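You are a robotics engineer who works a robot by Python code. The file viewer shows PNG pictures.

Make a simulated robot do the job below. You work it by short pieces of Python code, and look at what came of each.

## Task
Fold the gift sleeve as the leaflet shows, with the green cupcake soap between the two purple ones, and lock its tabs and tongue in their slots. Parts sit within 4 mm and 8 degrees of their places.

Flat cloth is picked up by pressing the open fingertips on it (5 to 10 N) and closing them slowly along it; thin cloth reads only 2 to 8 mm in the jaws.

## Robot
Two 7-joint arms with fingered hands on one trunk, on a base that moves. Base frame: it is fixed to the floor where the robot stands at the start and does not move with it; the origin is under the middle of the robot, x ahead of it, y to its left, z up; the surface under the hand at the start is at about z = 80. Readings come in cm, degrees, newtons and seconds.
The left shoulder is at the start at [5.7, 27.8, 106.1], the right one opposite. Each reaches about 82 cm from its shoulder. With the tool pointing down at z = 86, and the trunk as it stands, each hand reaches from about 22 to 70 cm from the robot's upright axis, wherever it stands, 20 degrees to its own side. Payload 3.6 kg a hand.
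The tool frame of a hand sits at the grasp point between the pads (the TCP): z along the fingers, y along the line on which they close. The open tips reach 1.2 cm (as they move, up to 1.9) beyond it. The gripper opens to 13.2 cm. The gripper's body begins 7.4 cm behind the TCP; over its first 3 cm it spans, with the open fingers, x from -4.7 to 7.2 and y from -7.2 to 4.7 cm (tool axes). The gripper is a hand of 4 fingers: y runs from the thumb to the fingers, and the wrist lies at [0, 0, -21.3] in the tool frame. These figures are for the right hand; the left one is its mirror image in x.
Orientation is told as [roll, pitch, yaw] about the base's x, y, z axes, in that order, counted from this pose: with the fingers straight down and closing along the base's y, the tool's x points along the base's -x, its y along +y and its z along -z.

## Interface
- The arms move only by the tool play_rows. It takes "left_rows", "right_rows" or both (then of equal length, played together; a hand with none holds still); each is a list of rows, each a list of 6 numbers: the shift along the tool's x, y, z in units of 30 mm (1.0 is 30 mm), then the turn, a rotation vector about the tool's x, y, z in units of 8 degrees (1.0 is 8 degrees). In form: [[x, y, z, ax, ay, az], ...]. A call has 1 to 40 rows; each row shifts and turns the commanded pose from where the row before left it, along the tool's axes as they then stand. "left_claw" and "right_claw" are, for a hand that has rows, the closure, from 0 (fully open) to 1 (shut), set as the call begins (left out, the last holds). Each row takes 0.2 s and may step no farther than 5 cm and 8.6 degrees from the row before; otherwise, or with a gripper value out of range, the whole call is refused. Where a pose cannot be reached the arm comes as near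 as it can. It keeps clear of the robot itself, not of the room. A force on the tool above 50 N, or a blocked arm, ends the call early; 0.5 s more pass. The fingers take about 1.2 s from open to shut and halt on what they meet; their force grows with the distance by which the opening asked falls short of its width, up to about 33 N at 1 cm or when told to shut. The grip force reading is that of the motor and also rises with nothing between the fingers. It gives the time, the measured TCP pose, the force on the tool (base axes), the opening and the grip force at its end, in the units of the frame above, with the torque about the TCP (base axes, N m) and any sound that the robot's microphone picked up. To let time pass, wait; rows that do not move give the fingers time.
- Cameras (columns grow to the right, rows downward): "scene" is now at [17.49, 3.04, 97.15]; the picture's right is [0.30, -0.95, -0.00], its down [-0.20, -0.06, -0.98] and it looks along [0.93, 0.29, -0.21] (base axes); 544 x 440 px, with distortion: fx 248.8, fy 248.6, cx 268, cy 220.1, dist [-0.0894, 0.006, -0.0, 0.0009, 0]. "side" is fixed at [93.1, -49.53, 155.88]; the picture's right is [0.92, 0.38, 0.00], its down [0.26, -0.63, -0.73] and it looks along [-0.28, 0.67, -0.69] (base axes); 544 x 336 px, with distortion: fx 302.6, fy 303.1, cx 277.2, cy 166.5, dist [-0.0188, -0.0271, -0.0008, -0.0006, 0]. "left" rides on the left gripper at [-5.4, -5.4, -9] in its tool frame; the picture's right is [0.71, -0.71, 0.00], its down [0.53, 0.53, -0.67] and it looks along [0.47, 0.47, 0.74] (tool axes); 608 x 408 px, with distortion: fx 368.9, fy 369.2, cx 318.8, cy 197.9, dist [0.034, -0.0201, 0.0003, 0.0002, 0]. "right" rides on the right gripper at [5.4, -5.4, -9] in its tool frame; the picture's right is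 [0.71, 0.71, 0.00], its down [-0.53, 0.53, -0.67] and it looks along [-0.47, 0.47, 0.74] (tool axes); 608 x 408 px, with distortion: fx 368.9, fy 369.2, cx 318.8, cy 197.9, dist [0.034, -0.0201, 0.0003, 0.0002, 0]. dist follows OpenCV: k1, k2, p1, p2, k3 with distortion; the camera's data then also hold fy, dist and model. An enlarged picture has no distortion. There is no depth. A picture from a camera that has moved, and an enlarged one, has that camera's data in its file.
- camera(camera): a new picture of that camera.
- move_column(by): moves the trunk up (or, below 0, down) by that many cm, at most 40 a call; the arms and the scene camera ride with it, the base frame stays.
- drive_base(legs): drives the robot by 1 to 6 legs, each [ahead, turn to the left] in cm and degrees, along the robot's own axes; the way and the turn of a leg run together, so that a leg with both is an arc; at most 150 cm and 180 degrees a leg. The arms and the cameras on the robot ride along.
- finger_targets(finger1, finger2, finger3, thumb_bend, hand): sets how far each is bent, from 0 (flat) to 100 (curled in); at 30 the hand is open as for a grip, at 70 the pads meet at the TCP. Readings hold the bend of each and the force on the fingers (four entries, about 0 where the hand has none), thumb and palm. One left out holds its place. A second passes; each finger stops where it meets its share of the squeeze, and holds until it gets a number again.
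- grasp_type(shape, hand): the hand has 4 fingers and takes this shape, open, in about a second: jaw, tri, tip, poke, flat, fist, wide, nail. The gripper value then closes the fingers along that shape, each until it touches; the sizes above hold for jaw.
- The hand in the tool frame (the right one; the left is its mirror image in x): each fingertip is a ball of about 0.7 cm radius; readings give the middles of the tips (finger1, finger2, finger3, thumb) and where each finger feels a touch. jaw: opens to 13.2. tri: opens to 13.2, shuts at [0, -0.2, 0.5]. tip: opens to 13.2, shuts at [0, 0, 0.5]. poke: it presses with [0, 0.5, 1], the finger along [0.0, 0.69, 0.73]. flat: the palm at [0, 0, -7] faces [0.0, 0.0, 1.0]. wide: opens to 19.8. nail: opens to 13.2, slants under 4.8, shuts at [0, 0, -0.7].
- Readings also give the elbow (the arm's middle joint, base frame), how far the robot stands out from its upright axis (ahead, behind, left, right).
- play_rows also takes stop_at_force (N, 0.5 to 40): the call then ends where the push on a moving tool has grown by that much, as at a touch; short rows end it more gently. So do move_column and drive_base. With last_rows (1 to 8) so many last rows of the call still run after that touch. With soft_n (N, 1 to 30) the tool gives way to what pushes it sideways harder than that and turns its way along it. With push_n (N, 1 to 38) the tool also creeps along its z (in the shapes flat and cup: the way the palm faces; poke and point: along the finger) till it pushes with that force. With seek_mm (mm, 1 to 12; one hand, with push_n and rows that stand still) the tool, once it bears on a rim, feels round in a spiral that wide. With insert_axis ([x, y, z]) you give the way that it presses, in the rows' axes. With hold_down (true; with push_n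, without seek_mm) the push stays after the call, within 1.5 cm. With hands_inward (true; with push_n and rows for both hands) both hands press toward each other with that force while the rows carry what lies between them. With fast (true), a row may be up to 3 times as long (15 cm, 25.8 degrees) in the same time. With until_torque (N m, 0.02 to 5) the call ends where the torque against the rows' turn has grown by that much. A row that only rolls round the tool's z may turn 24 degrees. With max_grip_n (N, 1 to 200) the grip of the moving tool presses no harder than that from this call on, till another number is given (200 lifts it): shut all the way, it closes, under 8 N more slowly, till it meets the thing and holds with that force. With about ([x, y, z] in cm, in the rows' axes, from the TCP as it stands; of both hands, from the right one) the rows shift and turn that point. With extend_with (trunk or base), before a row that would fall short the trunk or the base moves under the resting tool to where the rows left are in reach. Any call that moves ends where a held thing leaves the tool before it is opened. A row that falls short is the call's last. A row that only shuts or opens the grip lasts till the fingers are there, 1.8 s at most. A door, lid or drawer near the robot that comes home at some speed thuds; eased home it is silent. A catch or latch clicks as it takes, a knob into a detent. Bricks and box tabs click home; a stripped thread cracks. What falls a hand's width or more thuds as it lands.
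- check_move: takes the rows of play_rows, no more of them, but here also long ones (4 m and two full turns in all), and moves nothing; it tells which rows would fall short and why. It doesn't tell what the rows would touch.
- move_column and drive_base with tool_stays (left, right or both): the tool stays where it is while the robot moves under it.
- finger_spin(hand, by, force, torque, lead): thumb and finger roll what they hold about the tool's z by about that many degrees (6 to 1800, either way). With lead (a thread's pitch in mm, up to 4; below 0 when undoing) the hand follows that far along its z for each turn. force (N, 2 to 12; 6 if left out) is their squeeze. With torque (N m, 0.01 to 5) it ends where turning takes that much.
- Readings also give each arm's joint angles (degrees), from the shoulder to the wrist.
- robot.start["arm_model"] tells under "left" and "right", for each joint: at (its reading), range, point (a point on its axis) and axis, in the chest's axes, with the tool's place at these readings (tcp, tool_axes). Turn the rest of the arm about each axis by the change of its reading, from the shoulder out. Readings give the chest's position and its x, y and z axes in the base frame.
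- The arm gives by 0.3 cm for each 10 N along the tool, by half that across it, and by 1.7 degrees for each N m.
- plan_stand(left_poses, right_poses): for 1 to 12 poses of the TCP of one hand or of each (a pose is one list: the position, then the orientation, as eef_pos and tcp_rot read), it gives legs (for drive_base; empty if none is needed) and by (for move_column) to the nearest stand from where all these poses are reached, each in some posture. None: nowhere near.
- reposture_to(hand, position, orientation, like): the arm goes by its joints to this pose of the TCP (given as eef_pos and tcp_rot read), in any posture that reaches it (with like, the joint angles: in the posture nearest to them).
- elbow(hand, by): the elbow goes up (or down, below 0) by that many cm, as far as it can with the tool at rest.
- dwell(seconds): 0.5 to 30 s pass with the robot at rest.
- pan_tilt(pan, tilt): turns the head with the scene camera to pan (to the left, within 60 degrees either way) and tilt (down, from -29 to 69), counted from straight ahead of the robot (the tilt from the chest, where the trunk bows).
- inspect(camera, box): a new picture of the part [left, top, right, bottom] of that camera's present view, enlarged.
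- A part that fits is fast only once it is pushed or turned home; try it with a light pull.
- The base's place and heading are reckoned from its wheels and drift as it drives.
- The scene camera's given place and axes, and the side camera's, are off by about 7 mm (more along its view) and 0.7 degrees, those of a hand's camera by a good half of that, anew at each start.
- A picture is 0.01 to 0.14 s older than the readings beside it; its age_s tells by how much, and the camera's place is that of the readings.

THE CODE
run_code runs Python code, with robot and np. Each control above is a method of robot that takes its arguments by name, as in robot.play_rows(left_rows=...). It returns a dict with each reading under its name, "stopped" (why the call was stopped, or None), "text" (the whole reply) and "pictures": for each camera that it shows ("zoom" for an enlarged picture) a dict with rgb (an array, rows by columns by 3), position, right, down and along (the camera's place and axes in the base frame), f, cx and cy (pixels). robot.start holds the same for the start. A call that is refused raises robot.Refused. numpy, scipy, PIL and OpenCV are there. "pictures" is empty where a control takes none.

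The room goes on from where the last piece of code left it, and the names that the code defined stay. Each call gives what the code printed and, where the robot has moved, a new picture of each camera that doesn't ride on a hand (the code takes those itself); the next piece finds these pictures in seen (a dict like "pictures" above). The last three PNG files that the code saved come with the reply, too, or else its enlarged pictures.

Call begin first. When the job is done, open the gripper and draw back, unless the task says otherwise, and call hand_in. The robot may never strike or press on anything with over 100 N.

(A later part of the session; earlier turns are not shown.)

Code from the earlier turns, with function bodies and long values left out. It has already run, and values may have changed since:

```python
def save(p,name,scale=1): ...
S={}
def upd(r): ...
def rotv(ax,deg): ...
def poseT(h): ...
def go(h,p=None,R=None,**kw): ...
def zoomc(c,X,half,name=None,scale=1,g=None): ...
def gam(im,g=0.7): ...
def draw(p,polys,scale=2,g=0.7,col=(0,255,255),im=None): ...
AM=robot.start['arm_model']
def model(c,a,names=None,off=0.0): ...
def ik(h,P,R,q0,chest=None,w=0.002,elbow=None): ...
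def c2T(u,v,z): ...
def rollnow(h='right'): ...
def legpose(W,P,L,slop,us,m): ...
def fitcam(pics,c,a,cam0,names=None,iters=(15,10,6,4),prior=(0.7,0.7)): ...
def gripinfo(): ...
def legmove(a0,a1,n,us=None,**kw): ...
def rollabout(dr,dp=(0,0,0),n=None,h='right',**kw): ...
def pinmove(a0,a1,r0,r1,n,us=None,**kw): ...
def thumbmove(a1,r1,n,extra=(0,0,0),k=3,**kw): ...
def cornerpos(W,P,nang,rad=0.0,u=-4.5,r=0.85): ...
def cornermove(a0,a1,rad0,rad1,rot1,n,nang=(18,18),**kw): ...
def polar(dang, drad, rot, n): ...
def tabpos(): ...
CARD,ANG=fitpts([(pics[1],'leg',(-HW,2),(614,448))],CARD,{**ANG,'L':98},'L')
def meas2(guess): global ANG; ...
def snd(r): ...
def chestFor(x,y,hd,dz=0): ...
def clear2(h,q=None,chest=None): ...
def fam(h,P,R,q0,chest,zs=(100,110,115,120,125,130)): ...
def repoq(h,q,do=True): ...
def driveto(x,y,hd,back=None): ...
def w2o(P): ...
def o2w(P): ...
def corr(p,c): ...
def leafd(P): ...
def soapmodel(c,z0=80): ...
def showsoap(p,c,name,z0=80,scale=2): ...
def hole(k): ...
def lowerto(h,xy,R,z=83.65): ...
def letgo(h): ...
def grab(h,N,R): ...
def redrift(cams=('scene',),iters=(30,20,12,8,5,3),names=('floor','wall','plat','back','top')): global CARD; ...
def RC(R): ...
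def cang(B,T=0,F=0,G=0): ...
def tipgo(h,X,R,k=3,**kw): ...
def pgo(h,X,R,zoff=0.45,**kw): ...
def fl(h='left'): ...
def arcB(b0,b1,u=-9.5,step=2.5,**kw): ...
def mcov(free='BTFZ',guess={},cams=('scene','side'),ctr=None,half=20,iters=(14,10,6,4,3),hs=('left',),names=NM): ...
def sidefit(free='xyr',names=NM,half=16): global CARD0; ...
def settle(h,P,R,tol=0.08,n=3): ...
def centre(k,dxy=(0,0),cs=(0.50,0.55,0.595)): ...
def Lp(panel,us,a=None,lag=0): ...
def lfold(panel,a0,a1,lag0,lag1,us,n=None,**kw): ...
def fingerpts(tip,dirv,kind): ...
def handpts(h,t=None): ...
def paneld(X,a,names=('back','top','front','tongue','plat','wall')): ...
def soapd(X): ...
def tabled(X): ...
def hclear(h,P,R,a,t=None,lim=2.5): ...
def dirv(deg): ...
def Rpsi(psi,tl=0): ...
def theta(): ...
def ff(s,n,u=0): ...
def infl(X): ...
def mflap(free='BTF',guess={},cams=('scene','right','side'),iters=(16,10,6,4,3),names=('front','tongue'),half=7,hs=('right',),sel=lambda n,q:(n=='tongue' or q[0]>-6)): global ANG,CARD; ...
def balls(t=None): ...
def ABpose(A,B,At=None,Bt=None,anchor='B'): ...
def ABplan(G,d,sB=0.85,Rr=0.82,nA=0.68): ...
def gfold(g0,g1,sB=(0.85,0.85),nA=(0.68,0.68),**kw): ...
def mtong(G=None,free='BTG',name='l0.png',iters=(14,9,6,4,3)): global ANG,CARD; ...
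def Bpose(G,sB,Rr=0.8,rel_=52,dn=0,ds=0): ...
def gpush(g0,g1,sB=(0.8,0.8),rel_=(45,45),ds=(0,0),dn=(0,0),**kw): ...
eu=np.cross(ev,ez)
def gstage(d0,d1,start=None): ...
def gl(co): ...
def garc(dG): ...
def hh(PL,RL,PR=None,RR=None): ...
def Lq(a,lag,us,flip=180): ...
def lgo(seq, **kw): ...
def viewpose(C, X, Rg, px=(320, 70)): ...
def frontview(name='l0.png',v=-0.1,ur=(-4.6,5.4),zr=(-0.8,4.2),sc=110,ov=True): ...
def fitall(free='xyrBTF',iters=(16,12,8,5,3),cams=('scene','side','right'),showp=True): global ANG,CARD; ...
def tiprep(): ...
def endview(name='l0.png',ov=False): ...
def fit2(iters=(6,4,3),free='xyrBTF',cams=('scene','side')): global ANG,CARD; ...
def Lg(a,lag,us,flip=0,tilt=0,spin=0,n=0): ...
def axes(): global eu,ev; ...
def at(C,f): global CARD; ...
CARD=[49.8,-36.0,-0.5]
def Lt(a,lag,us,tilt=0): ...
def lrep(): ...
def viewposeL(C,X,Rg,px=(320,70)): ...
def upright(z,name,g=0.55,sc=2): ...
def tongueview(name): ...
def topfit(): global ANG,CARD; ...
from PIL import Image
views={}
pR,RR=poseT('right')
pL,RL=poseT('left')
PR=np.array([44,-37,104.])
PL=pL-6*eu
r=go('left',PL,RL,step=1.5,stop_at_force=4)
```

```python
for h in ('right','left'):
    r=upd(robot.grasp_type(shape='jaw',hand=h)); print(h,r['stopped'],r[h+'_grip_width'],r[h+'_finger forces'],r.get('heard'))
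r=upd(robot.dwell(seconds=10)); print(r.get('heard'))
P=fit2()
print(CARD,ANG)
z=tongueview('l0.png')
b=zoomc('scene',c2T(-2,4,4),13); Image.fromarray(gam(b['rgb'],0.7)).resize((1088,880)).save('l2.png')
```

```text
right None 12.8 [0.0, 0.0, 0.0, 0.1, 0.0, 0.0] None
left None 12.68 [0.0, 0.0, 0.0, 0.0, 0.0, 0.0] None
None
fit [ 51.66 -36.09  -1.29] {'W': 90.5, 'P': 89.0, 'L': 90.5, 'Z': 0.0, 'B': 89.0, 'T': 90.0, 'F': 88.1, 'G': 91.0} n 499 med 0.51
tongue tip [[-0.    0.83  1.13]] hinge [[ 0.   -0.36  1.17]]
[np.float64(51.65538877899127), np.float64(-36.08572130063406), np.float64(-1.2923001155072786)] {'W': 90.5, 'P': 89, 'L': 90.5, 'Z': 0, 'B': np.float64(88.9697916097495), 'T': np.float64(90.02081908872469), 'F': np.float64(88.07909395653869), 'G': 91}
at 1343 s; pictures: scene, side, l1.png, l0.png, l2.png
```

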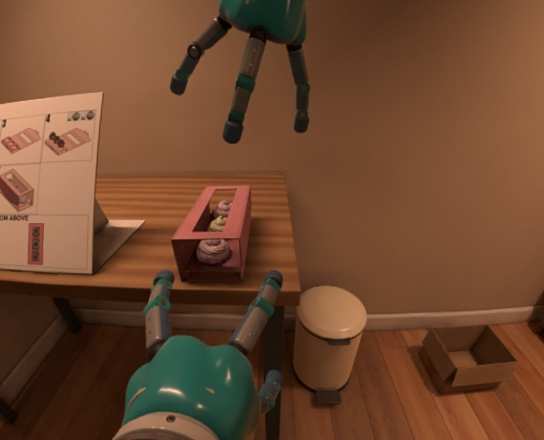

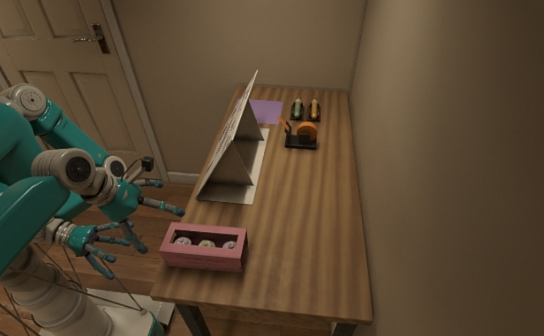

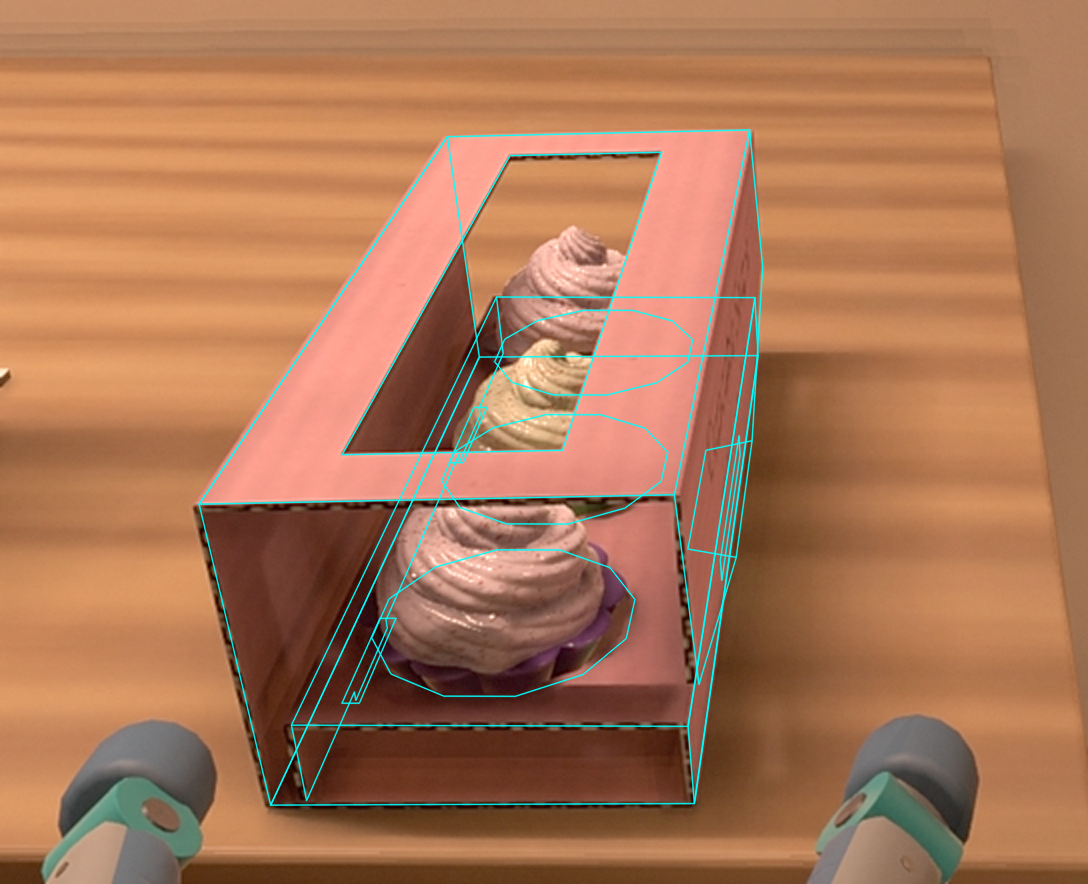

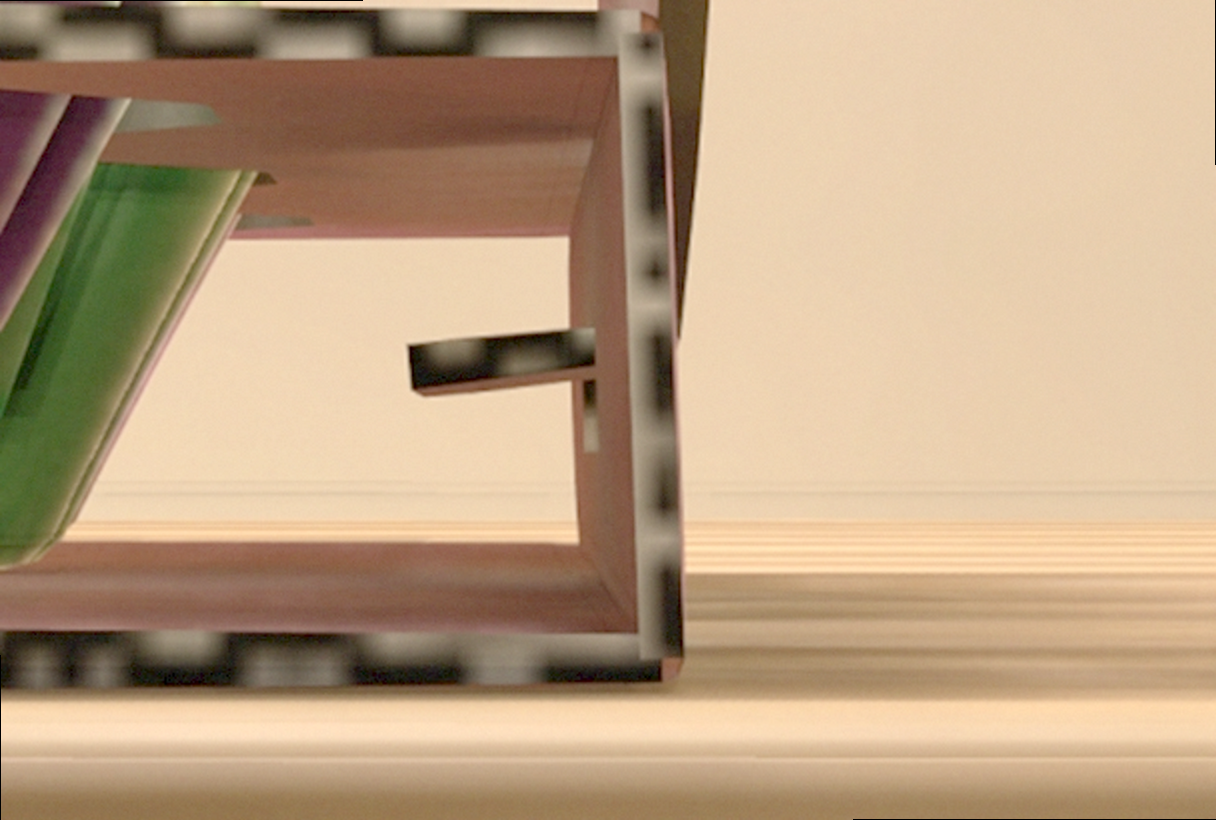

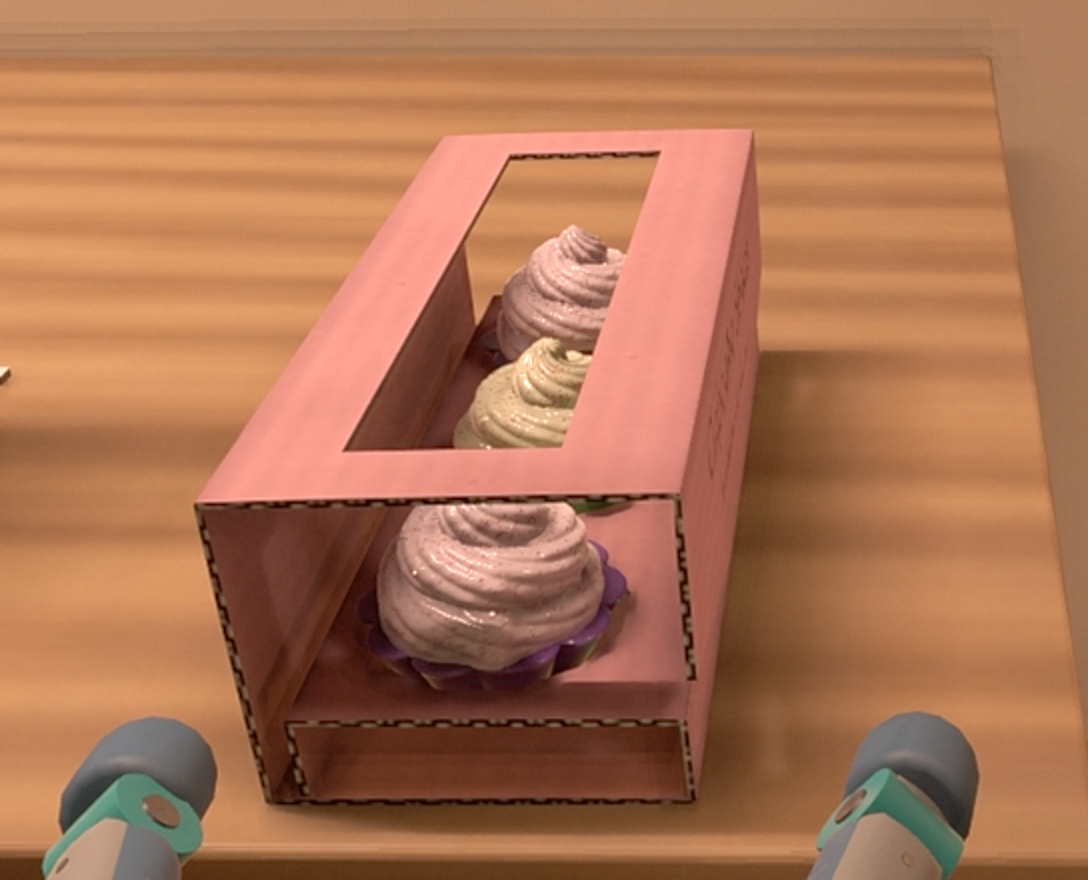

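Request:
hand_in()

```text
Handed in.
```

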